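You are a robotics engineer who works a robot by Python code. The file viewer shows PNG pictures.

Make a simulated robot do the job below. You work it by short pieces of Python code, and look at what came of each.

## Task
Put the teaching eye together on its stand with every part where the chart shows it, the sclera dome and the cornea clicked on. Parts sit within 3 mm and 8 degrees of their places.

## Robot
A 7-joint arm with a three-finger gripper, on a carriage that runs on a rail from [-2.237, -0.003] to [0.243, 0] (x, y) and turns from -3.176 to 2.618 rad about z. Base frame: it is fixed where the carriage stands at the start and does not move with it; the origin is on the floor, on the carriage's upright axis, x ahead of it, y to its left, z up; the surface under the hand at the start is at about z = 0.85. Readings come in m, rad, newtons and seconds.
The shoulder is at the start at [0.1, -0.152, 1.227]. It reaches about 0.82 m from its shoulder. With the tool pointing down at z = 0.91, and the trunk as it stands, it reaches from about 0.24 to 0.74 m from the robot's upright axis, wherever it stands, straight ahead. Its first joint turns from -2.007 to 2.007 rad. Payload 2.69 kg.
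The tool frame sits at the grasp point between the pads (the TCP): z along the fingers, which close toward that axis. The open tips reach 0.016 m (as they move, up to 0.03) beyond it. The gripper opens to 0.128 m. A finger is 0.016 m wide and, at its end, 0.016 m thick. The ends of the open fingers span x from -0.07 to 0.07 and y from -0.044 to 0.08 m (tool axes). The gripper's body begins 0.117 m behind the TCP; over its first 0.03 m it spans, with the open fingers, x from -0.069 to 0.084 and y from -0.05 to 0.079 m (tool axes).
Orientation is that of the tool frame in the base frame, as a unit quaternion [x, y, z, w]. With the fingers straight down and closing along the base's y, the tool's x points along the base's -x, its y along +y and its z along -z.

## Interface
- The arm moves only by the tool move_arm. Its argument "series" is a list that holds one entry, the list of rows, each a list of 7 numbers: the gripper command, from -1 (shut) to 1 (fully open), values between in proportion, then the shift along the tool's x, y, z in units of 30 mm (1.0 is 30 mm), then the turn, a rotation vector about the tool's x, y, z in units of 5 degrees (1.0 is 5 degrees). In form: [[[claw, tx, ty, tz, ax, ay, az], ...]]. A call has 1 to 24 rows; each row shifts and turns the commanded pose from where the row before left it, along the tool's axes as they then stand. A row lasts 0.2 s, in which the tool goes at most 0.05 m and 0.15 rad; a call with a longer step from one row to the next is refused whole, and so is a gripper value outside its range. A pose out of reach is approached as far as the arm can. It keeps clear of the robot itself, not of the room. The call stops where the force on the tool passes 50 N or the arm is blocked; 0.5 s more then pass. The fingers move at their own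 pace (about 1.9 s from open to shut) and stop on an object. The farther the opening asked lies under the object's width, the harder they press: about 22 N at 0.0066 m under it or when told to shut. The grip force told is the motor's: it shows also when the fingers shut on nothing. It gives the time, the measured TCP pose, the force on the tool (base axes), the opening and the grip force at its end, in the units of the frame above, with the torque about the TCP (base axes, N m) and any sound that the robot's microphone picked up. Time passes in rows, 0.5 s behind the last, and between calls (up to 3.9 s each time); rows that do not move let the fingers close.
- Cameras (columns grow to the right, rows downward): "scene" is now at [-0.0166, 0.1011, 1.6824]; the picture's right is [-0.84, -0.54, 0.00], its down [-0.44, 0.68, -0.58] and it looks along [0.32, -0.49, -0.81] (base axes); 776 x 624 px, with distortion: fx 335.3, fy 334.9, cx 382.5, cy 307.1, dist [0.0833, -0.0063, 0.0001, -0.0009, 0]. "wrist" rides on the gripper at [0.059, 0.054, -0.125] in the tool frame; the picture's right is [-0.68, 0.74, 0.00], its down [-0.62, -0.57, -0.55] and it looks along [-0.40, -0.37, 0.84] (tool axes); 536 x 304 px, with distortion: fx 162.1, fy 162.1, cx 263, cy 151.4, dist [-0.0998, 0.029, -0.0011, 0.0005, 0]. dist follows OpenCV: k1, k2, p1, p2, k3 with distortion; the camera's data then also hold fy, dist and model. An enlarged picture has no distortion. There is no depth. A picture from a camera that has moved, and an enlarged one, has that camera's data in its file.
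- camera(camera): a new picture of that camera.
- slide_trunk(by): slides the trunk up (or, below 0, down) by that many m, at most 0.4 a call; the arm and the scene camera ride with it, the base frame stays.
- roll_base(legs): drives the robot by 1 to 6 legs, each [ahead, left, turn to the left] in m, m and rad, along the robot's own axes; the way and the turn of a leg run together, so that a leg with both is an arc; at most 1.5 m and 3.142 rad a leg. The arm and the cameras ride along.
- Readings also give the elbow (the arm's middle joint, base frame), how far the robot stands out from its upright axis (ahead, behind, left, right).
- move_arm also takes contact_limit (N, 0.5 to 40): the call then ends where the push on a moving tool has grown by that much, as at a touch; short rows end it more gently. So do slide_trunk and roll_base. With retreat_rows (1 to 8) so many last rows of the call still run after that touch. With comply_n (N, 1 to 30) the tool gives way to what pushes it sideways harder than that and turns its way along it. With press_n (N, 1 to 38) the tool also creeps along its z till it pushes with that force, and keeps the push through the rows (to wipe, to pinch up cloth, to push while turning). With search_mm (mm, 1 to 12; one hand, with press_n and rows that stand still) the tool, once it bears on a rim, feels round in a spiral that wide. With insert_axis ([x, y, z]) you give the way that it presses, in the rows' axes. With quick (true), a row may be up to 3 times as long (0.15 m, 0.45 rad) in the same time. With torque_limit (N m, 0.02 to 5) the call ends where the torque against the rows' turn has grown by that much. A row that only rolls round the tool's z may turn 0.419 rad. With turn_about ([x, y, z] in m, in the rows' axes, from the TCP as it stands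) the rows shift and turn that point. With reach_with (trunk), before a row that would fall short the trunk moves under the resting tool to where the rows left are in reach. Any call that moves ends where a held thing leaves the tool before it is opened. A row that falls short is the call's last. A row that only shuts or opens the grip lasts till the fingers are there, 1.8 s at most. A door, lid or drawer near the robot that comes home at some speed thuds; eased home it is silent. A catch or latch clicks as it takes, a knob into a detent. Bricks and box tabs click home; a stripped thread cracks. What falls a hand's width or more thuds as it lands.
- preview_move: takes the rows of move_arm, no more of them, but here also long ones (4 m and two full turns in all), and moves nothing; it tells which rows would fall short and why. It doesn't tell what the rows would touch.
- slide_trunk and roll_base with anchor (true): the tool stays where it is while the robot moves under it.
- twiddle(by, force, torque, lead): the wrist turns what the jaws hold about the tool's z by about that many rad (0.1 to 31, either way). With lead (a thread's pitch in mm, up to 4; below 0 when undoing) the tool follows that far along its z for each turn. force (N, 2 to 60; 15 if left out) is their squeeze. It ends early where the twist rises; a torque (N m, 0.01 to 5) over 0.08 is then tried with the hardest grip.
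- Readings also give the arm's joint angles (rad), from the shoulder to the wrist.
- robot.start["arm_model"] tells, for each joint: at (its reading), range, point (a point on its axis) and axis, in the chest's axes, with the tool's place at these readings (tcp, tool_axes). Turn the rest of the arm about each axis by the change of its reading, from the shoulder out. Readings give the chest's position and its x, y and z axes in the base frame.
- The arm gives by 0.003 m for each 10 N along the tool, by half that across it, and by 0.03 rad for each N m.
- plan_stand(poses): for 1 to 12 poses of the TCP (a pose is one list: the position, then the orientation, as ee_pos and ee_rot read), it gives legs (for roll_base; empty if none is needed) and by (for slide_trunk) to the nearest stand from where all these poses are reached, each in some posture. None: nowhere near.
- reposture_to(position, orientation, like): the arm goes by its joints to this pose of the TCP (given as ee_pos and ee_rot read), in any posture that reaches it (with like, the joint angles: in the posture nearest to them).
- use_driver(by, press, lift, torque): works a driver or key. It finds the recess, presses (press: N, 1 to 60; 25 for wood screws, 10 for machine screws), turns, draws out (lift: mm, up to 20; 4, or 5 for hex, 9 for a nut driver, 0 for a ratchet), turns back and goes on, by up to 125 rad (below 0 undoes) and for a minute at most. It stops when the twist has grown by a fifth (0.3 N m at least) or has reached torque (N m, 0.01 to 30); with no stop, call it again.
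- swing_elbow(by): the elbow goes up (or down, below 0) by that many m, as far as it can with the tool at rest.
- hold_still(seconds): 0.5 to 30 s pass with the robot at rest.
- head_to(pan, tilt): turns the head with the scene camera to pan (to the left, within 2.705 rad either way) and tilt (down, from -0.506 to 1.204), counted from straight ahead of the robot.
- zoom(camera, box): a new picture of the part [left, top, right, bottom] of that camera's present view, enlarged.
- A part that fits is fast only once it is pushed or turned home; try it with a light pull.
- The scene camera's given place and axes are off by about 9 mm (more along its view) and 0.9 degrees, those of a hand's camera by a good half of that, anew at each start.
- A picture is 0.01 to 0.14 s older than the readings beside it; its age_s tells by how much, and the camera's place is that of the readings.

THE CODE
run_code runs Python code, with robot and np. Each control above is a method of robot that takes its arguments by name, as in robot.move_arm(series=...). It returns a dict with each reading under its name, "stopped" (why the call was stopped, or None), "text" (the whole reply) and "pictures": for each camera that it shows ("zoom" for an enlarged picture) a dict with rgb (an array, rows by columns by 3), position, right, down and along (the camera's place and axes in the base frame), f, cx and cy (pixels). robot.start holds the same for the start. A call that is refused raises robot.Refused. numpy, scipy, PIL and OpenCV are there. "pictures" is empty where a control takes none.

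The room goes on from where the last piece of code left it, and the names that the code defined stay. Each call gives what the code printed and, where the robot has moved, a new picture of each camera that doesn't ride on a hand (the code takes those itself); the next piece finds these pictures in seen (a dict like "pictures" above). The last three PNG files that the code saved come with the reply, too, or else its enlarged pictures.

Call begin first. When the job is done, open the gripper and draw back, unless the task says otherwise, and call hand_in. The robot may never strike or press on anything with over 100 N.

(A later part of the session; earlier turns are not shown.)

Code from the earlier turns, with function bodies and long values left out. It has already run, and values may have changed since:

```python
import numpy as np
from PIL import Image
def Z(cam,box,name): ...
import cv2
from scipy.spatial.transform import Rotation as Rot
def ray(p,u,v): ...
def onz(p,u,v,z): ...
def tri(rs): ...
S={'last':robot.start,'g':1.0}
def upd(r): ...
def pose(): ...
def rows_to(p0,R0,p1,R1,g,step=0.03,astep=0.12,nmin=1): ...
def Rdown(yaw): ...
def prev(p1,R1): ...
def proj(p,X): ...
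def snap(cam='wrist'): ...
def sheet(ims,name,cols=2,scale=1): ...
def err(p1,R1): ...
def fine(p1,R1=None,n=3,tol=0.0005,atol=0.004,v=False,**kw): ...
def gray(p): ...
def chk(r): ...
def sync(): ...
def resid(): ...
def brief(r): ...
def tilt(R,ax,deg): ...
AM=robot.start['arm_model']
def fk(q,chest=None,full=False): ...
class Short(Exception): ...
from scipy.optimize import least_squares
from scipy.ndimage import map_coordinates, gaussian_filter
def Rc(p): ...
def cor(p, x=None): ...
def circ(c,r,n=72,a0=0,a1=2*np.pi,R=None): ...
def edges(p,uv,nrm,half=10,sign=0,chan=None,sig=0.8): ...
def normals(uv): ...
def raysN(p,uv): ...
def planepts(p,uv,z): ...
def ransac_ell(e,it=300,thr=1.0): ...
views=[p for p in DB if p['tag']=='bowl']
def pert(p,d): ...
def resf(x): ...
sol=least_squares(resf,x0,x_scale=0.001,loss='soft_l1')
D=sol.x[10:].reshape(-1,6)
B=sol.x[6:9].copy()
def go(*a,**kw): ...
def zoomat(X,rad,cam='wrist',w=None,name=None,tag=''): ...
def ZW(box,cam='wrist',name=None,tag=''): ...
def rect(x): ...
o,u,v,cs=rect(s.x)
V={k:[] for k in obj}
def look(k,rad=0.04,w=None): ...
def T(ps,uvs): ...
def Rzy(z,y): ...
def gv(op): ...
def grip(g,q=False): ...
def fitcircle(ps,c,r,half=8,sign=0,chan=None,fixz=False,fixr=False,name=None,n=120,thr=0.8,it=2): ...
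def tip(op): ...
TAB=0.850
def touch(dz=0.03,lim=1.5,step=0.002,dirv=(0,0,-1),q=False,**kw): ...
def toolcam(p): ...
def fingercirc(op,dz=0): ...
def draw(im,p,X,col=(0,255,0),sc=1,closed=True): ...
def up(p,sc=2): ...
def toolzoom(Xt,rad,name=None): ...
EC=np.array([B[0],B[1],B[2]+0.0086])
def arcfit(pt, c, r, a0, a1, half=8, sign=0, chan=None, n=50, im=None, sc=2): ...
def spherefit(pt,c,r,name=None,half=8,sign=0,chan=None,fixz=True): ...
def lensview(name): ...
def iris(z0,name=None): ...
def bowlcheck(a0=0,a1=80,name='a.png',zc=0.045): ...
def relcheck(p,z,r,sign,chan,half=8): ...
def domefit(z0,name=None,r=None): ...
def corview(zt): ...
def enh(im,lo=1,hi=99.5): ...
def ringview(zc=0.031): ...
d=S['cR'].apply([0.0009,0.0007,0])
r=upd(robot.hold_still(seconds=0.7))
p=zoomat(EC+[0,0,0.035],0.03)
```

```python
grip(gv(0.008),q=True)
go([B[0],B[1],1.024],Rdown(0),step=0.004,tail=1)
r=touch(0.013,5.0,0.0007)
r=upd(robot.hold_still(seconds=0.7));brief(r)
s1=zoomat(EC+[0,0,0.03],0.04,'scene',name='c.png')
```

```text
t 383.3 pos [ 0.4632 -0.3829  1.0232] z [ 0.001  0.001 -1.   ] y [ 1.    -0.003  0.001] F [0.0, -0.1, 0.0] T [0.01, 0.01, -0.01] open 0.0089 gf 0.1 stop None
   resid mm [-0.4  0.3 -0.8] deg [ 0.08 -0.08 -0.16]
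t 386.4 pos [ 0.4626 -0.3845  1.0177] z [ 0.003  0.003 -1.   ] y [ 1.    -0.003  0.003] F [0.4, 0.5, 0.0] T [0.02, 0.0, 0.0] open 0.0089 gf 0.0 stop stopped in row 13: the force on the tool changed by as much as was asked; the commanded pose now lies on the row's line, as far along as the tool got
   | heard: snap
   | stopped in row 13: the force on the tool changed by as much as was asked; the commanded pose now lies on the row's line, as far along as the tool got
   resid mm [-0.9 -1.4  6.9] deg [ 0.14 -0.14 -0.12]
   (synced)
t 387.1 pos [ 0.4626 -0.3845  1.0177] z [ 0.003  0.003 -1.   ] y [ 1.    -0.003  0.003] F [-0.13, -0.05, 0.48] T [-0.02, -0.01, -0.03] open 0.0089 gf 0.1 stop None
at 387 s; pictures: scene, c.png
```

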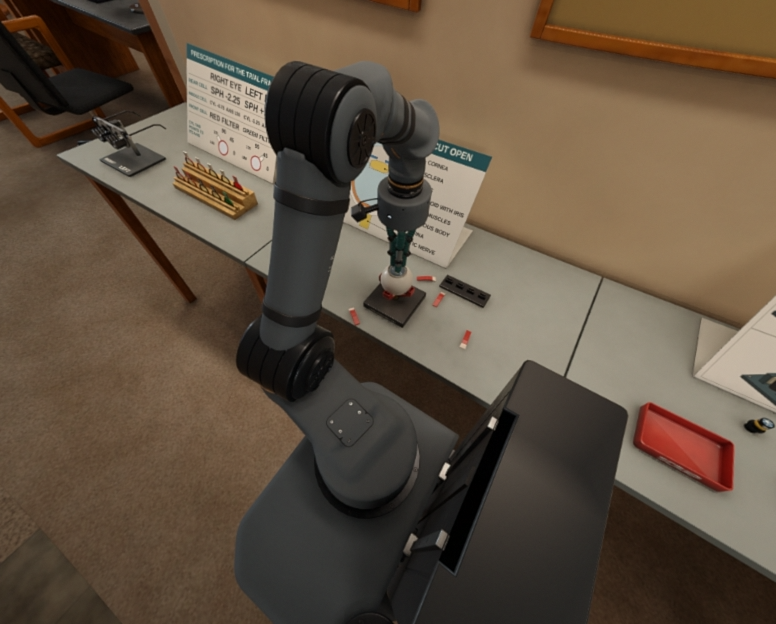

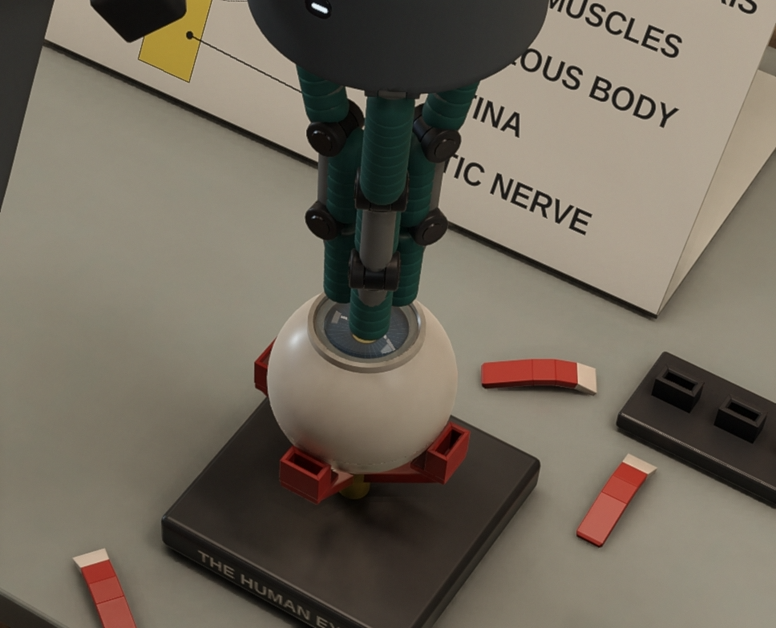

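```python
go([B[0],B[1],1.04],Rdown(0),step=0.006,q=True)
grip(gv(0.11),q=True)
SV=[]
for yaw in (43,133,43-90):
    if yaw<0: go([B[0],B[1],1.04],Rdown(43),q=True)
    az=np.radians(yaw+47.5); u=np.array([np.cos(az),np.sin(az),0])
    go(np.r_[B[:2]+0.0*u[:2],1.03],Rdown(yaw),q=True,tail=2)
    SV.append(zoomat(np.r_[B[:2],0.93]+0.04*u,0.02,tag='sock'))
sheet([enh(up(p,2)) for p in SV],'a.png',cols=2,scale=0.8)
```

```text
at 402 s; pictures: scene, a.png
```

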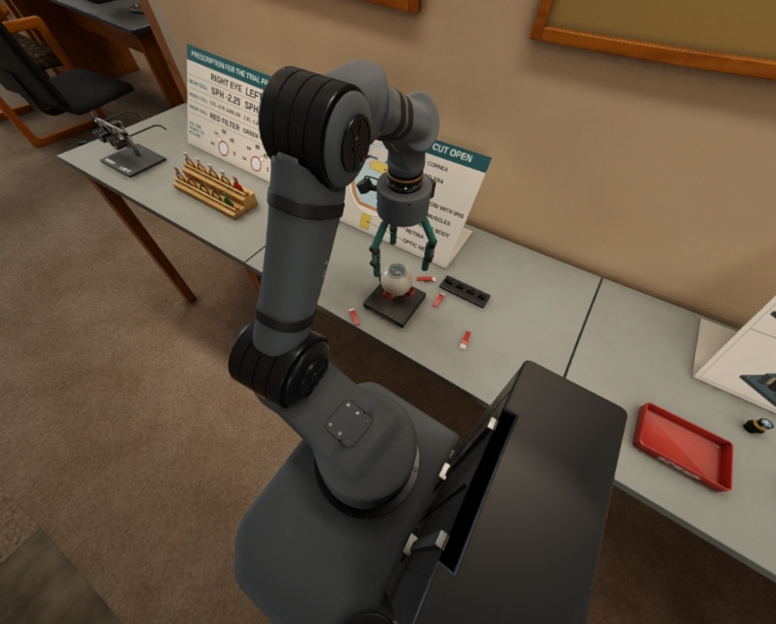

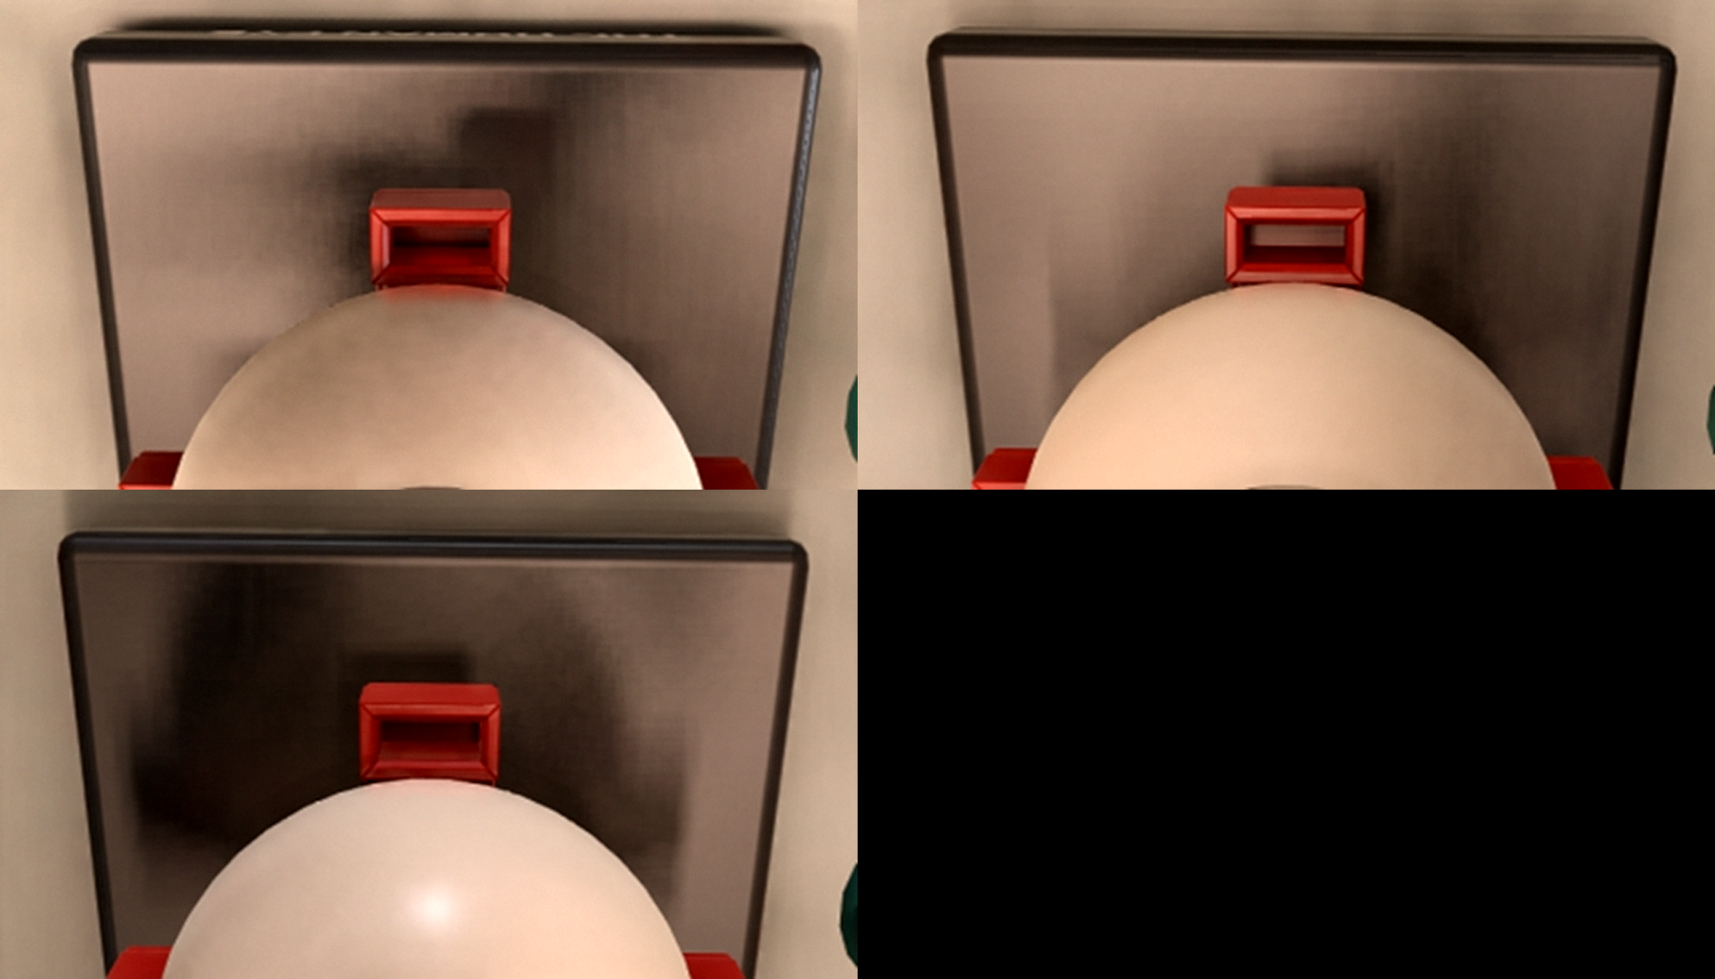

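```python
def vw(i): 
    o=pert(cor(views[i]),D[i]);return o
def rectp(az,r0,r1,hw,z):
    a=np.radians(az);u=np.array([np.cos(a),np.sin(a),0]);t=np.array([-np.sin(a),np.cos(a),0]);c=np.r_[B[:2],z]
    return np.array([c+r0*u-hw*t,c+r1*u-hw*t,c+r1*u+hw*t,c+r0*u+hw*t])
p=SV[0]
for uv in [(370,209),(511,209),(506,287),(373,286),(391,225),(493,225)]:
    print(onz(p,uv[0]/1.6,uv[1]/1.6,0.933)-B)
D=sol.x[10:].reshape(-1,6)
vis=[]
for i,az in [(13,90),(13,180),(15,180),(16,90),(14,90),(10,180)]:
    p=vw(i);im=enh(up(p,5))
    draw(im,p,rectp(az,0.037,0.0475,0.0097,0.933),sc=5)
    c=proj(p,rectp(az,0.037,0.0475,0.0097,0.933).mean(0))[0]*5
    im=cv2.copyMakeBorder(im,300,300,300,300,cv2.BORDER_CONSTANT);c+=300
    vis.append(im[int(c[1]-250):int(c[1]+250),int(c[0]-250):int(c[0]+250)])
sheet(vis,'a.png',cols=3)
```

```text
[-0.0089  0.0466 -0.0037]
[ 0.0096  0.0468 -0.0037]
[ 0.0093  0.0371 -0.0037]
[-0.0087  0.0371 -0.0037]
[-0.0062  0.0447 -0.0037]
[ 0.0073  0.0449 -0.0037]
at 402 s; pictures: a.png
```

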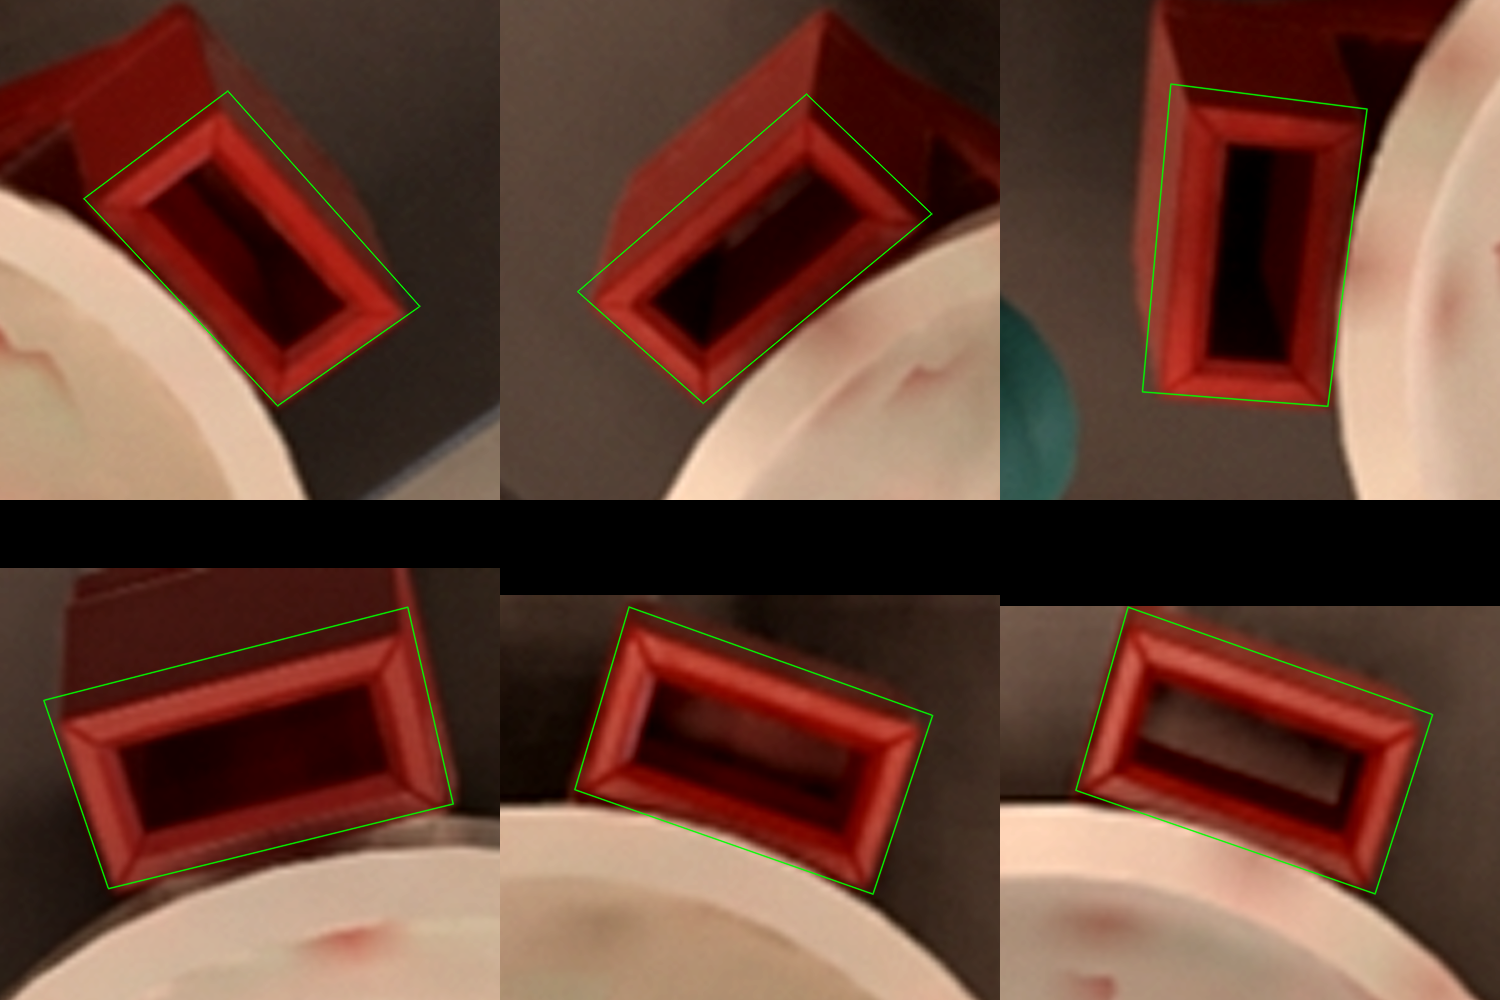

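```python
for p,off in zip(SV,[(0,0),(858,0),(0,490)]):
    pass
for p,a_,b_ in [(SV[0],(120,42),(780,46)),(SV[1],(980-858,35),(1630-858,42)),(SV[2],(110,535-490),(760,541-490))]:
    A=onz(p,a_[0]/1.6,a_[1]/1.6,0.862);Bb=onz(p,b_[0]/1.6,b_[1]/1.6,0.862);print('edge az',np.degrees(np.arctan2(*(Bb-A)[[1,0]])))
MO=np.array([(2,0),(2,24.3),(0.6,34.4),(-3.3,44.1),(-9.4,52.9)])/1000
MI=np.array([(-2,0),(-2,24.0),(-3.3,33.4),(-6.9,42.3),(-12.3,50.2)])/1000
HW=np.array([6.5,6.5,6.5,6.5,7.5])/1000
def mverts(hw=None):
    hw=HW if hw is None else hw
    return np.array([[(-hw[i],*MO[i]),(hw[i],*MO[i]),(hw[i],*MI[i]),(-hw[i],*MI[i])] for i in range(5)]).reshape(-1,3)
MF=[]
for i in range(4):
    for k in range(4): MF.append([4*i+k,4*i+(k+1)%4,4*i+4+(k+1)%4,4*i+4+k])
MF+=[[0,1,2,3],[16,17,18,19]]
mv=mverts();MN=[]
for j,f in enumerate(MF):
    n=np.cross(mv[f[2]]-mv[f[0]],mv[f[3]]-mv[f[1]]);n/=np.linalg.norm(n)
    seg=j//4 if j<16 else (0 if j==16 else 3);c=mv[4*seg:4*seg+8].mean(0)
    MN.append(n*np.sign(n@(mv[f].mean(0)-c)))
MN=np.array(MN);ME={}
for j,f in enumerate(MF):
    for k in range(4): ME.setdefault(tuple(sorted((f[k],f[(k+1)%4]))),[]).append(j)
CH=np.arctan2(10.3,50.2)
def mpose_table(x,y,az,z=TAB):
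    # az: direction base->tip ; (x,y): inner base edge centre
    e=np.array([np.cos(az),np.sin(az),0]);zz=np.array([0,0,1.])
    h=e*np.cos(CH)+zz*np.sin(CH);o=zz*np.cos(CH)-e*np.sin(CH);Rm=np.c_[np.cross(o,h),o,h]
    return np.array([x,y,z])+0.002*o,Rm
def msamples(p,t,Rm,step=0.0015):
    cl=Rm.T@(np.array(p['position'])-t);v=mverts()
    fr=[(MN[j]@(cl-v[f].mean(0)))>0 for j,f in enumerate(MF)]
    out=[]
    for (a,b),(f1,f2) in ME.items():
        sil=fr[f1]!=fr[f2];rw=(a//4==3 and b//4==3 and fr[f1] and fr[f2])
        if not(sil or rw):continue
        L=np.linalg.norm(v[a]-v[b]);n=max(1,int(L/step)-1)
        white=min(a,b)//4>=3 and max(a,b)//4==4
        for s in (np.arange(n)+1)/(n+1): out.append((a,b,s,2 if rw else (1 if white else 0)))
    return out
def mpts(sm,t,Rm,hw=None):
    v=mverts(hw)@Rm.T+t
    a=np.array([s[0] for s in sm]);b=np.array([s[1] for s in sm]);s=np.array([s[2] for s in sm])[:,None]
    return v[a]*(1-s)+v[b]*s,v[b]-v[a]
def medges(p,t,Rm,half):
    sm=msamples(p,t,Rm);X,d=mpts(sm,t,Rm);uv=proj(p,X);tt=proj(p,X+d*0.01)-uv;n=np.c_[tt[:,1],-tt[:,0]];n/=np.linalg.norm(n,axis=1)[:,None]
    e,st=edges(p,uv,n,half,0)
    im=gaussian_filter(p['rgb'].astype(float),(1,1,0));ok=~np.isnan(e[:,0])&(st>3)
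    for i in np.where(ok)[0]:
        cs=[im[int(np.clip(e[i,1]+k*n[i,1],0,im.shape[0]-1)),int(np.clip(e[i,0]+k*n[i,0],0,im.shape[1]-1))] for k in(-3,3)]
        red=[c[0]>1.6*c[1] and c[0]>40 for c in cs];green=[c[1]>c[0] for c in cs]
        if any(green): ok[i]=False
        if sm[i][3] in(0,2) and sum(red)!=1: ok[i]=False
    return [s for s,o in zip(sm,ok) if o],e[ok],n[ok]
def mdraw(p,t,Rm,sc=2,im=None,col=(0,255,0)):
    if im is None: im=up(p,sc)
    v=mverts()@Rm.T+t;cl=Rm.T@(np.array(p['position'])-t);v0=mverts()
    for j,f in enumerate(MF):
        if MN[j]@(cl-v0[f].mean(0))>0: draw(im,p,v[f],col,sc)
    return im
def mfit(ps,x0,posef,prior=None,halves=(12,6,3,3)):
    x=np.array(x0,float)
    for half in halves:
        ob=[medges(p,*posef(x,k),half) for k,p in enumerate(ps)]
        def f(x):
            o=[]
            for k,(p,(sm,e,n)) in enumerate(zip(ps,ob)):
                if len(sm): X,_=mpts(sm,*posef(x,k));o.append(((proj(p,X)-e)*n).sum(1))
            if prior is not None:o.append(prior(x))
            return np.concatenate(o)
        s=least_squares(f,x,x_scale=0.001,loss='soft_l1',f_scale=0.7);x=s.x
    print('n',[len(o[0]) for o in ob],'med px',np.round(np.median(np.abs(s.fun)),2))
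    return x
ends={'m4':((686-536+661-536)/2,(728+767)/2-612,843-536,862-612),'m2':(787-536,58,793-536,252),'m3':(1405-1072,119,1243-1072,202),'m1':(895-536,839-612,745-536,717-612)}
MP={};vis=[]
for k,(u0,v0,u1,v1) in ends.items():
    A=onz(V[k][0],u0,v0,0.853);Bb=onz(V[k][0],u1,v1,0.853);az=np.arctan2(*(Bb-A)[[1,0]]);n=len(V[k])
    pf=lambda x,j:mpose_table(x[0]+x[3+2*j],x[1]+x[4+2*j],x[2])
    x=mfit(V[k],np.r_[A[:2],az,np.zeros(2*n)],pf,lambda x:x[3:]/0.002)
    MP[k]=x[:3];print(k,x[:2],np.degrees(x[2]),np.round(x[3:]*1000,1))
    vis+=[mdraw(p,*pf(x,j))[:,250:850] for j,p in enumerate(V[k])]
sheet(vis,'a.png',cols=3,scale=0.8)
```

```text
edge az 0.22996450810445063
edge az 90.23615749019916
edge az -89.77095836357755
n [86, 76, 79] med px 0.73
m4 [ 0.5052 -0.2692] -35.43894337709819 [-0.3  0.4  0.2 -0.3  0.1 -0.1]
n [86, 69, 76] med px 0.6
m2 [ 0.3692 -0.4301] -89.4161383303485 [-0.1 -0.7 -0.2 -0.   0.3  0.7]
n [67, 84, 74] med px 0.5
m3 [ 0.4556 -0.4864] -149.49951626062085 [ 0.1 -1.  -0.1  0.   0.   0.9]
n [68, 72, 80] med px 0.62
m1 [ 0.2599 -0.4094] 97.37292754915711 [ 0.9 -0.3 -0.3  0.5 -0.5 -0.2]
at 402 s; pictures: a.png
```

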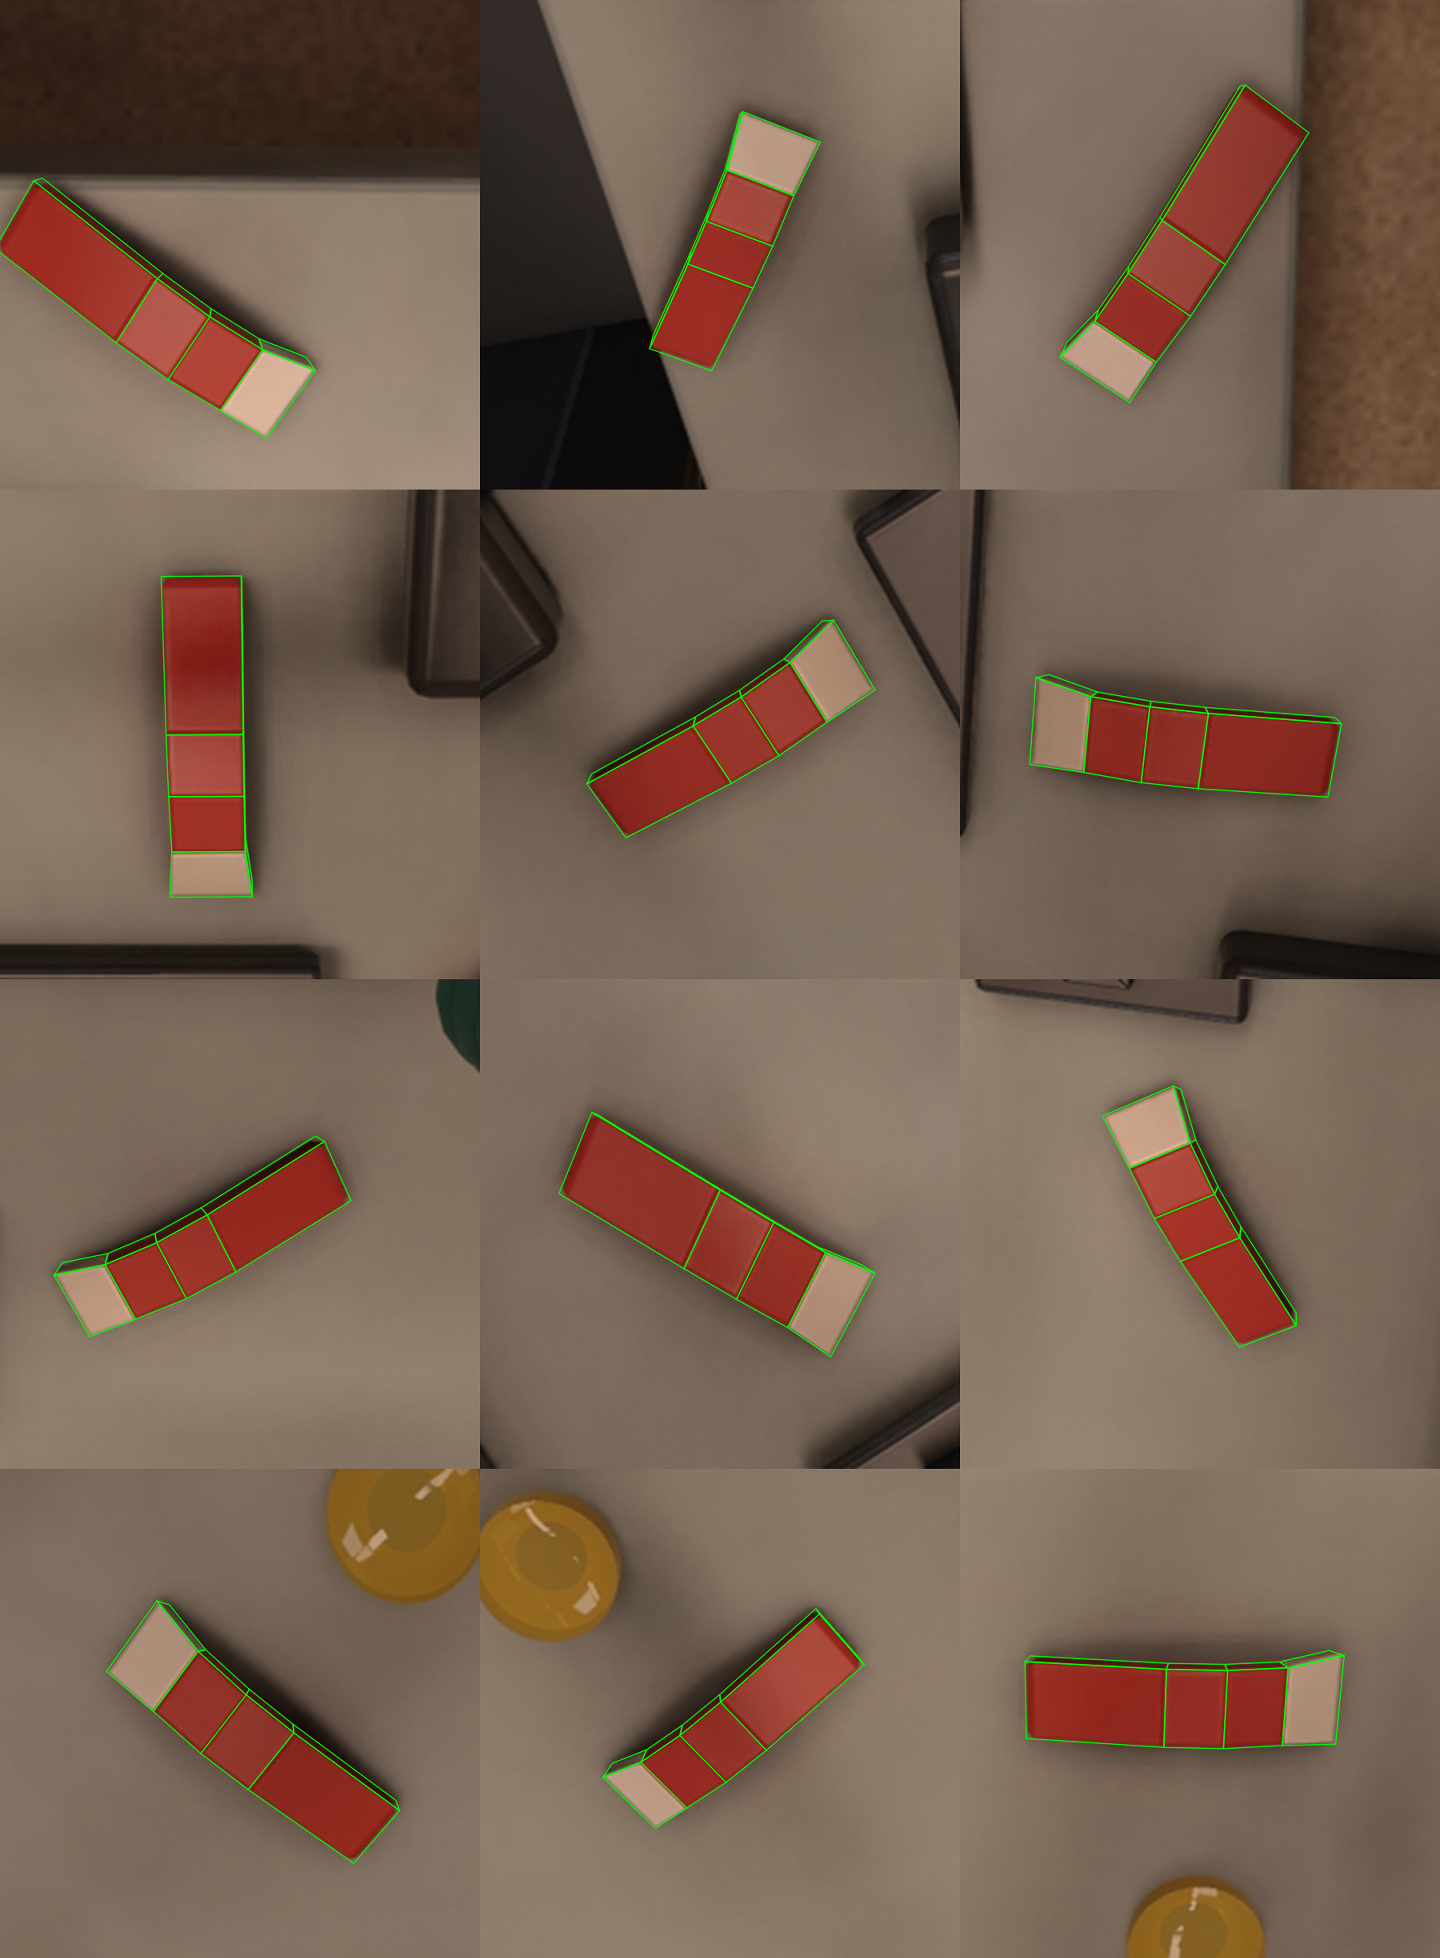

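```python
HW=np.array([6.35,6.35,6.35,6.35,7.35])/1000
OPP=2*((0.0127+0.016)/np.sqrt(3)-0.008);print('pinch opening',OPP)
def gap2op(gp): return 2*((gp+0.016)/np.sqrt(3)-0.008)
def pinchpt(op): return np.array([0,-(op/2+0.008)/2,tip(op)])
def pickpose(mp,th,s,hc=0.0006,op=None):
    op=OPP if op is None else op
    e=np.array([np.cos(mp[2]),np.sin(mp[2]),0]);zz=np.array([0,0,1.]);t=np.radians(th)
    R=Rzy(-e*np.sin(t)-zz*np.cos(t),-e*np.cos(t)+zz*np.sin(t))
    c=np.array([mp[0],mp[1],TAB])+s*e+zz*(0.008*np.sin(abs(t))+hc)
    return c-R.apply(pinchpt(op)),R
def sockpose(az,dz=0):
    a=np.radians(az+0.2);o=np.array([np.cos(a),np.sin(a),0]);h=np.array([0,0,1.])
    return EC+0.042*o+[0,0,-0.0243+dz],np.c_[np.cross(o,h),o,h]
def inhand(P,R,t,Rm): return R.inv().apply(t-P),R.inv().as_matrix()@Rm
def toolfor(th_,Rh,t,Rm):
    R=Rot.from_matrix(Rm@Rh.T);return t-R.apply(th_),R
def cyl(c0,c1,r,n=16,m=6):
    c0=np.array(c0,float);c1=np.array(c1,float);d=c1-c0;d/=np.linalg.norm(d);a=np.cross(d,[0.3,0.5,0.8]);a/=np.linalg.norm(a);b=np.cross(d,a)
    return np.vstack([circ(c0+(c1-c0)*s,r,n,R=np.c_[a,b,d]) for s in np.linspace(0,1,m)]+[c0,c1])
def handpts(op,fingers_only=False):
    out=[];tz=tip(op);rf=op/2+0.008
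    for a in np.radians([90,210,330]):
        u=np.array([np.cos(a),np.sin(a),0]);t=np.array([-u[1],u[0],0]);zz=np.array([0,0,1.])
        out.append(cyl(rf*u+tz*zz,rf*u+(tz-0.085)*zz,0.008,24,30))
        for dz in(0.042,0.087): c=(rf+0.0085)*u+(tz-dz)*zz;out.append(cyl(c-0.011*t,c+0.011*t,0.008,10,3))
        out.append(cyl((rf+0.0085)*u+(tz-0.087)*zz,0.036*u-0.125*zz,0.011))
    if not fingers_only:
        out.append(cyl([0,0,-0.117],[0,0,-0.205],0.058));out.append(cyl([0,0,-0.205],[0,0,-0.33],0.048))
        out.append(np.array([0.062,0.058,-0.14])+0.03*Rot.random(40,random_state=0).apply([1,0,0]))
    return np.vstack(out)
for th in (0,15,25,35,40,45,50):
    row=[]
    for s in (0.030,0.033,0.036,0.039):
        P,R=pickpose([0,0,0],th,s);th_,Rh=inhand(P,R,*mpose_table(0,0,0))
        cl=[]
        for dz in (0,0.004,0.008):
            P2,R2=toolfor(th_,Rh,*sockpose(0,dz));X=R2.apply(handpts(OPP,True))+P2
            cl.append(round((np.linalg.norm(X-EC,axis=1).min()-0.0389)*1000,1))
        row.append(cl)
    print(th,[[float(a) for a in c] for c in row])
```

```text
pinch opening 0.01713990545148452
0 [[-3.4, -2.6, -1.6], [-3.4, -2.5, -1.6], [-3.3, -2.2, -2.1], [-3.1, -2.7, -2.3]]
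15 [[-2.2, -1.0, 0.5], [-1.9, -0.4, 1.2], [-1.4, 0.2, 2.0], [-0.8, 1.0, 2.8]]
25 [[-1.8, -0.5, 1.2], [-1.4, 0.2, 2.0], [-0.8, 1.0, 3.0], [-0.0, 2.0, 4.1]]
35 [[-1.7, -0.4, 1.4], [-1.3, 0.4, 2.3], [-0.6, 1.2, 3.3], [0.2, 2.3, 4.6]]
40 [[-1.7, -0.4, 1.3], [-1.3, 0.3, 2.3], [-0.7, 1.2, 3.4], [0.2, 2.3, 4.6]]
45 [[-1.7, -0.4, 1.3], [-1.3, 0.3, 2.2], [-0.7, 1.2, 3.3], [0.1, 2.2, 4.6]]
50 [[-1.6, -0.4, 1.2], [-1.3, 0.2, 2.1], [-0.7, 1.1, 3.2], [0.1, 2.1, 4.4]]
at 402 s; pictures: none, as the robot has not moved
```

```python
pr=V['rack'][0];print([onz(pr,u-1072,v-306,0.857) for u,v in [(1235,528),(1303,593),(1492,397)]])
print('rack sock',T([V['rack'][0],V['rack'][1]],[(1432-1072,379-306),(1298-1072,371-306)]))
ps_=dict(seen['scene']);print('back edge',onz(ps_,603,277,0.85),onz(ps_,480,228,0.85))
print('stand base',[onz(SV[0],u/1.6,v/1.6,0.862) for u,v in [(75,45),(820,50)]])
def dbox(X,c,h,Rm=np.eye(3)):
    q=np.abs((X-c)@Rm)-h;return np.linalg.norm(np.maximum(q,0),axis=1)+np.minimum(q.max(1),0)
cu=(cs[1]-cs[0]);cvv=(cs[3]-cs[0]);CR=np.c_[cu/np.linalg.norm(cu),cvv/np.linalg.norm(cvv),np.cross(cu,cvv)/np.linalg.norm(np.cross(cu,cvv))]
def clear(X):
    return dict(chart=dbox(X,cs.mean(0),np.array([0.2125,0.151,0.002]),CR).min(),table=(X[:,2]-TAB).min(),
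      rackb=dbox(X,np.array([0.319,-0.518,0.854]),np.array([0.066,0.021,0.004])).min(),racks=dbox(X,np.array([0.319,-0.518,0.862]),np.array([0.056,0.006,0.012])).min(),
      base=dbox(X,np.r_[B[:2],0.856],np.array([0.061,0.061,0.006])).min(),eye=(np.linalg.norm(X-EC,axis=1)-0.039).min(),
      sock=min(dbox(X,np.r_[B[:2],0.926],np.array([0.047,0.0095,0.008])).min(),dbox(X,np.r_[B[:2],0.926],np.array([0.0095,0.047,0.008])).min()),wall=(X[:,1]+0.80).min())
def pclear(P,R,op): print({k:round(float(v)*1000) for k,v in clear(R.apply(handpts(op))+P).items()})
for k in ('m1','m4','m2','m3'):
    for th in (25,35,45):
        P,R=pickpose(MP[k],th,0.034);print(k,th,P,end=' ');pclear(P,R,gap2op(0.022))
```

```text
[array([ 0.2567, -0.4958,  0.857 ]), array([ 0.2574, -0.5425,  0.857 ]), array([ 0.3882, -0.5419,  0.857 ])]
[ 0.371  -0.5184  0.8697] [0.08 0.08]
rack sock [ 0.371  -0.5184  0.8697]
back edge [ 0.0311 -0.7593  0.85  ] [ 0.3972 -0.7708  0.85  ]
stand base [array([ 0.4022, -0.3235,  0.862 ]), array([ 0.526 , -0.3231,  0.862 ])]
m1 25 [ 0.255  -0.371   0.8837] {'chart': 214, 'table': -1, 'rackb': 87, 'racks': 102, 'base': 115, 'eye': 108, 'sock': 115, 'wall': 390}
m1 35 [ 0.2543 -0.3659  0.8836] {'chart': 217, 'table': -2, 'rackb': 92, 'racks': 105, 'base': 115, 'eye': 117, 'sock': 122, 'wall': 393}
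m1 45 [ 0.2537 -0.3612  0.8826] {'chart': 221, 'table': -2, 'rackb': 97, 'racks': 109, 'base': 115, 'eye': 127, 'sock': 131, 'wall': 397}
m4 25 [ 0.5368 -0.2917  0.8837] {'chart': 227, 'table': -1, 'rackb': 220, 'racks': 236, 'base': 6, 'eye': 38, 'sock': 44, 'wall': 381}
m4 35 [ 0.5409 -0.2946  0.8836] {'chart': 209, 'table': -2, 'rackb': 220, 'racks': 236, 'base': 6, 'eye': 43, 'sock': 47, 'wall': 350}
m4 45 [ 0.5448 -0.2974  0.8826] {'chart': 189, 'table': -2, 'rackb': 220, 'racks': 237, 'base': 5, 'eye': 52, 'sock': 52, 'wall': 324}
m2 25 [ 0.3696 -0.4688  0.8837] {'chart': 61, 'table': -1, 'rackb': 17, 'racks': 15, 'base': 18, 'eye': 67, 'sock': 59, 'wall': 149}
m2 35 [ 0.3697 -0.4739  0.8836] {'chart': 29, 'table': -2, 'rackb': 15, 'racks': 8, 'base': 19, 'eye': 71, 'sock': 66, 'wall': 98}
m2 45 [ 0.3697 -0.4787  0.8826] {'chart': 0, 'table': -2, 'rackb': 10, 'racks': 2, 'base': 19, 'eye': 77, 'sock': 72, 'wall': 55}
m3 25 [ 0.4222 -0.506   0.8837] {'chart': 37, 'table': -1, 'rackb': 18, 'racks': 18, 'base': 36, 'eye': 67, 'sock': 53, 'wall': 177}
m3 35 [ 0.4178 -0.5086  0.8836] {'chart': 32, 'table': -2, 'rackb': 15, 'racks': 12, 'base': 36, 'eye': 73, 'sock': 60, 'wall': 150}
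m3 45 [ 0.4137 -0.511   0.8826] {'chart': 27, 'table': -2, 'rackb': 10, 'racks': 6, 'base': 36, 'eye': 80, 'sock': 67, 'wall': 126}
at 402 s; pictures: none, as the robot has not moved
```

```python
RG=np.array(AM['range'])
def ik(P,R,chest,q0,w=0.02):
    Rm=R.as_matrix()
    def f(q):
        p,r=fk(q,chest);return np.r_[(p-P)*10,Rot.from_matrix(r@Rm.T).as_rotvec()*3,w*(q-q0)]
    s=least_squares(f,np.clip(q0,RG[:,0]+0.02,RG[:,1]-0.02),bounds=(RG[:,0]+0.01,RG[:,1]-0.01));return s.x,np.linalg.norm(s.fun[:6])
PLAN={'m1':(45,-90),'m4':(35,180),'m2':(25,90),'m3':(32,0)}
def poses_for(k):
    th,az=PLAN[k];P,R=pickpose(MP[k],th,0.034);th_,Rh=inhand(P,R,*mpose_table(*MP[k]));return (P,R),toolfor(th_,Rh,*sockpose(az,0.005))
print(S['last']['joint angles'],S['last']['chest position'])
for k in PLAN:
    (P,R),(P2,R2)=poses_for(k);print(k,P,P2,R2.as_matrix()[:,2]);pclear(P2,R2,OPP)
    print('  ',robot.plan_stand(poses=[list(P)+list(R.as_quat()),list(P2)+list(R2.as_quat())])['text'].replace('\n',' | '))
    for bx in (-0.15,0.0,0.2):
        for cz in (1.05,1.2):
            o=[]
            for PP,RR in ((P,R),(P2,R2)):
                yaw=np.arctan2(RR.as_matrix()[1,1],RR.as_matrix()[0,1])
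                q0=np.array([0.5,0.5,0.5,1.8,-0.2,1.0,0]);q0[6]=np.clip(((0.5-yaw+np.pi)%(2*np.pi))-np.pi,-2.8,2.8)
                q,e=ik(PP,RR,np.array([bx,0,cz]),q0);o.append(str(np.round(q,2))+(' ok' if e<0.01 else ' NO'))
            print('   ',bx,cz,*o)
```

```text
[0.119, 1.381, 0.408, 1.689, -0.34, 1.225, 0.552] [0.2219, -0.0004, 1.1473]
m1 [ 0.2537 -0.3612  0.8826] [ 0.4638 -0.4453  0.9802] [-0.0019  0.5506 -0.8348]
{'chart': 73, 'table': 93, 'rackb': 123, 'racks': 126, 'base': 81, 'eye': 1, 'sock': 18, 'wall': 133}
   legs: [[0.0191, 0.0001, 0.0], [0.0, 0.0, -1.047]] | by: 0.2
    -0.15 1.05 [-1.55  2.35  0.91  1.34 -1.27  0.57  2.99] NO [ 0.85  0.    1.15  0.27 -0.43  2.38  1.56] NO
    -0.15 1.2 [-1.57  2.35  1.38  0.92 -1.27  0.61  2.99] NO [ 0.84  0.    1.4   0.27 -0.28  2.06  1.66] NO
    0.0 1.05 [-0.36  1.83  0.39  2.56  0.14 -0.68  1.76] ok [ 1.   -0.01  1.11  0.34 -0.9   2.85  1.01] NO
    0.0 1.2 [-0.51  1.95  1.04  2.34  0.33 -1.2   1.9 ] ok [ 0.98  0.    1.41  0.28 -0.57  2.39  1.3 ] NO
    0.2 1.05 [ 0.26  2.28  0.39  2.56 -1.08 -0.83  2.06] ok [ 1.22  0.03  0.86  0.85 -0.9   2.63  0.83] ok
    0.2 1.2 [ 0.26  2.29  1.05  2.43 -0.55 -1.14  1.52] ok [ 1.08  0.21  1.04  1.12 -0.45  1.88  1.2 ] ok
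m4 [ 0.5409 -0.2946  0.8836] [ 0.3995 -0.3834  0.9757] [ 0.6871  0.0024 -0.7265]
{'chart': 196, 'table': 88, 'rackb': 136, 'racks': 142, 'base': 76, 'eye': 1, 'sock': 13, 'wall': 327}
   legs: [] | by: 0.0
    -0.15 1.05 [ 0.48  0.    1.29  0.27 -0.82  2.41 -2.32] NO [ 1.81 -1.2   0.59  1.52  0.71  0.63 -2.99] ok
    -0.15 1.2 [ 0.47  0.    1.53  0.27 -0.58  2.02 -2.09] NO [ 1.94 -1.4   0.98  1.31  0.79  0.48 -2.99] NO
    0.0 1.05 [ 0.57 -0.    1.29  0.33 -1.25  2.85 -2.8 ] NO [ 1.94 -1.21  0.28  1.89  0.59  0.66 -2.99] NO
    0.0 1.2 [ 0.57  0.    1.58  0.28 -0.8   2.28 -2.35] NO [ 1.94 -1.29  0.64  1.82  0.71  0.42 -2.99] NO
    0.2 1.05 [ 0.56  0.27  0.72  1.58 -0.65  1.73 -2.26] ok [ 1.94 -0.96 -0.19  2.34  0.36  0.73 -2.99] NO
    0.2 1.2 [ 0.53  0.31  1.09  1.55 -0.5   1.3  -2.05] ok [ 1.94 -1.05  0.21  2.37  0.51  0.37 -2.99] NO
m2 [ 0.3696 -0.4688  0.8837] [ 0.4634 -0.318   0.9707] [ 0.0028 -0.8029 -0.5962]
{'chart': 246, 'table': 84, 'rackb': 191, 'racks': 198, 'base': 72, 'eye': 1, 'sock': 8, 'wall': 449}
   legs: [[0.0, 0.0, -1.047]] | by: 0.0
    -0.15 1.05 [ 0.91  0.    1.28  0.27 -0.55  2.29 -1.7 ] NO [-0.03  0.27  0.66  1.59 -1.48  1.2   0.14] ok
    -0.15 1.2 [ 0.91  0.    1.54  0.27 -0.34  1.9  -1.55] NO [ 0.18 -0.01  1.    1.64 -1.66  1.11  0.65] ok
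    0.0 1.05 [ 1.03  0.07  1.1   0.67 -0.58  2.2  -1.89] ok [ 0.25 -0.03  0.25  2.35 -1.66  1.08  0.6 ] ok
    0.0 1.2 [ 0.99  0.12  1.37  0.72 -0.35  1.74 -1.72] ok [ 0.9  -1.    0.85  2.15 -1.67  1.12  1.09] ok
    0.2 1.05 [ 1.15  0.32  0.79  1.32 -0.51  1.76 -2.03] ok [-1.33  2.31  0.35  2.17 -2.14  0.59  0.7 ] ok
    0.2 1.2 [ 1.1   0.39  1.12  1.33 -0.34  1.33 -1.89] ok [-1.21  2.23  0.83  2.27 -2.85  1.04  1.26] ok
m3 [ 0.4191 -0.5078  0.8838] [ 0.5282 -0.383   0.9743] [-0.7242 -0.0025 -0.6896]
{'chart': 195, 'table': 87, 'rackb': 180, 'racks': 187, 'base': 75, 'eye': 1, 'sock': 12, 'wall': 360}
   legs: [[0.0, 0.0, -0.524]] | by: 0.0
    -0.15 1.05 [ 0.99  0.    1.31  0.28 -0.    1.81 -0.54] NO [ 0.4   0.    1.21  0.27 -1.57  2.65 -0.16] NO
    -0.15 1.2 [ 0.99  0.    1.59  0.28  0.15  1.5  -0.56] NO [ 0.41  0.    1.42  0.27 -1.2   2.26  0.24] NO
    0.0 1.05 [ 0.98  0.28  0.93  1.11  0.12  1.54 -0.89] ok [ 0.46  0.05  1.14  0.45 -1.78  2.85 -0.4 ] NO
    0.0 1.2 [ 0.93  0.35  1.26  1.07  0.29  1.24 -0.97] ok [ 0.5   0.    1.47  0.27 -1.46  2.55 -0.05] NO
    0.2 1.05 [ 1.2   0.43  0.78  1.41  0.01  1.57 -1.26] ok [ 0.53  0.21  0.77  1.23 -1.31  2.22  0.11] ok
    0.2 1.2 [ 1.11  0.55  1.14  1.35  0.18  1.24 -1.32] ok [ 0.51  0.23  1.05  1.33 -1.05  1.73  0.55] ok
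at 402 s; pictures: scene
```

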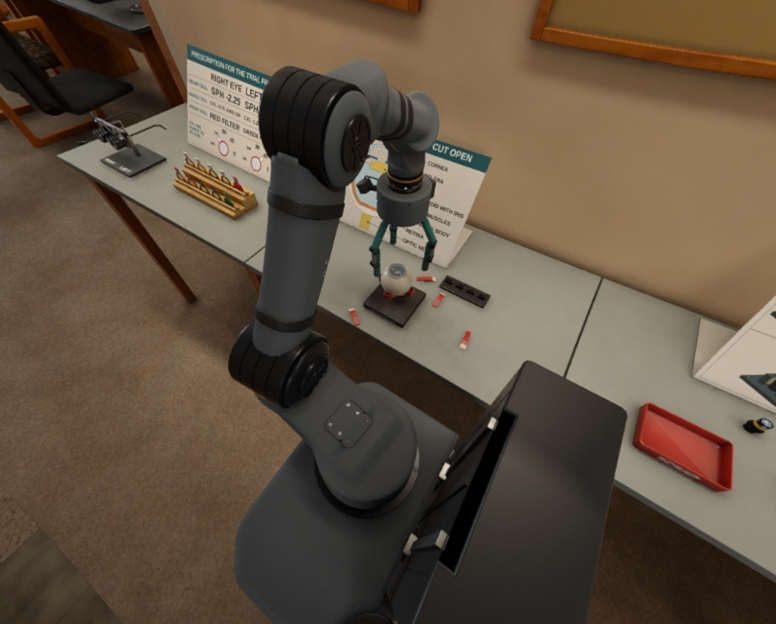

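```python
def approach(k,th,s=0.034,up_=0.025,gap=0.020):
    P,R=pickpose(MP[k],th,s,hc=0,op=gap2op(gap));return P+[0,0,up_],R
def measure_table(k,name='a.png',z=TAB):
    t,Rm=mpose_table(*MP[k]);p=zoomat(t+Rm@[0,-0.002,0.026],0.035,tag=k)
    pf=lambda x,j:mpose_table(x[0],x[1],x[2],z)
    x=mfit([p],MP[k],pf);print(k,'dx mm',np.round((x[:2]-MP[k][:2])*1000,2),'daz',round(np.degrees(x[2]-MP[k][2]),2))
    sheet([up(p),mdraw(p,*pf(x,0))],name,cols=1);return x
go([B[0],B[1],1.07],Rdown(-20),q=True)
P,R=approach('m3',32)
go([0.40,-0.47,1.06],Rdown(30),g=gv(gap2op(0.020)),q=True)
go([P[0]-0.02,P[1]-0.01,1.02],R,q=True)
for s_ in (0,0.5,1): pclear(np.array([P[0]-0.02,P[1]-0.01,1.02])*(1-s_)+s_*P,R,0.03)
go(P,R,step=0.012,tail=2);print(S['last']['joint angles'])
x=measure_table('m3');Image.fromarray(snap()['rgb']).save('b.png')
```

```text
{'chart': 93, 'table': 134, 'rackb': 127, 'racks': 112, 'base': 134, 'eye': 91, 'sock': 100, 'wall': 149}
{'chart': 69, 'table': 79, 'rackb': 73, 'racks': 63, 'base': 82, 'eye': 67, 'sock': 61, 'wall': 154}
{'chart': 46, 'table': 24, 'rackb': 30, 'racks': 31, 'base': 39, 'eye': 65, 'sock': 55, 'wall': 159}
t 409.3 pos [ 0.4195 -0.5068  0.9109] z [ 0.459  0.269 -0.847] y [0.728 0.432 0.532] F [0.33, 0.08, -0.36] T [-0.01, 0.03, 0.01] open 0.0253 gf 0.0 stop None
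   resid mm [-0.9  0.3  1.1] deg [-0.03 -0.18  0.1 ]
[0.888, 0.873, 1.026, 1.216, -0.035, 1.566, -1.384]
n [42] med px 0.09
m3 dx mm [-0.67 -0.85] daz -0.2
at 409 s; pictures: scene, a.png, b.png
```

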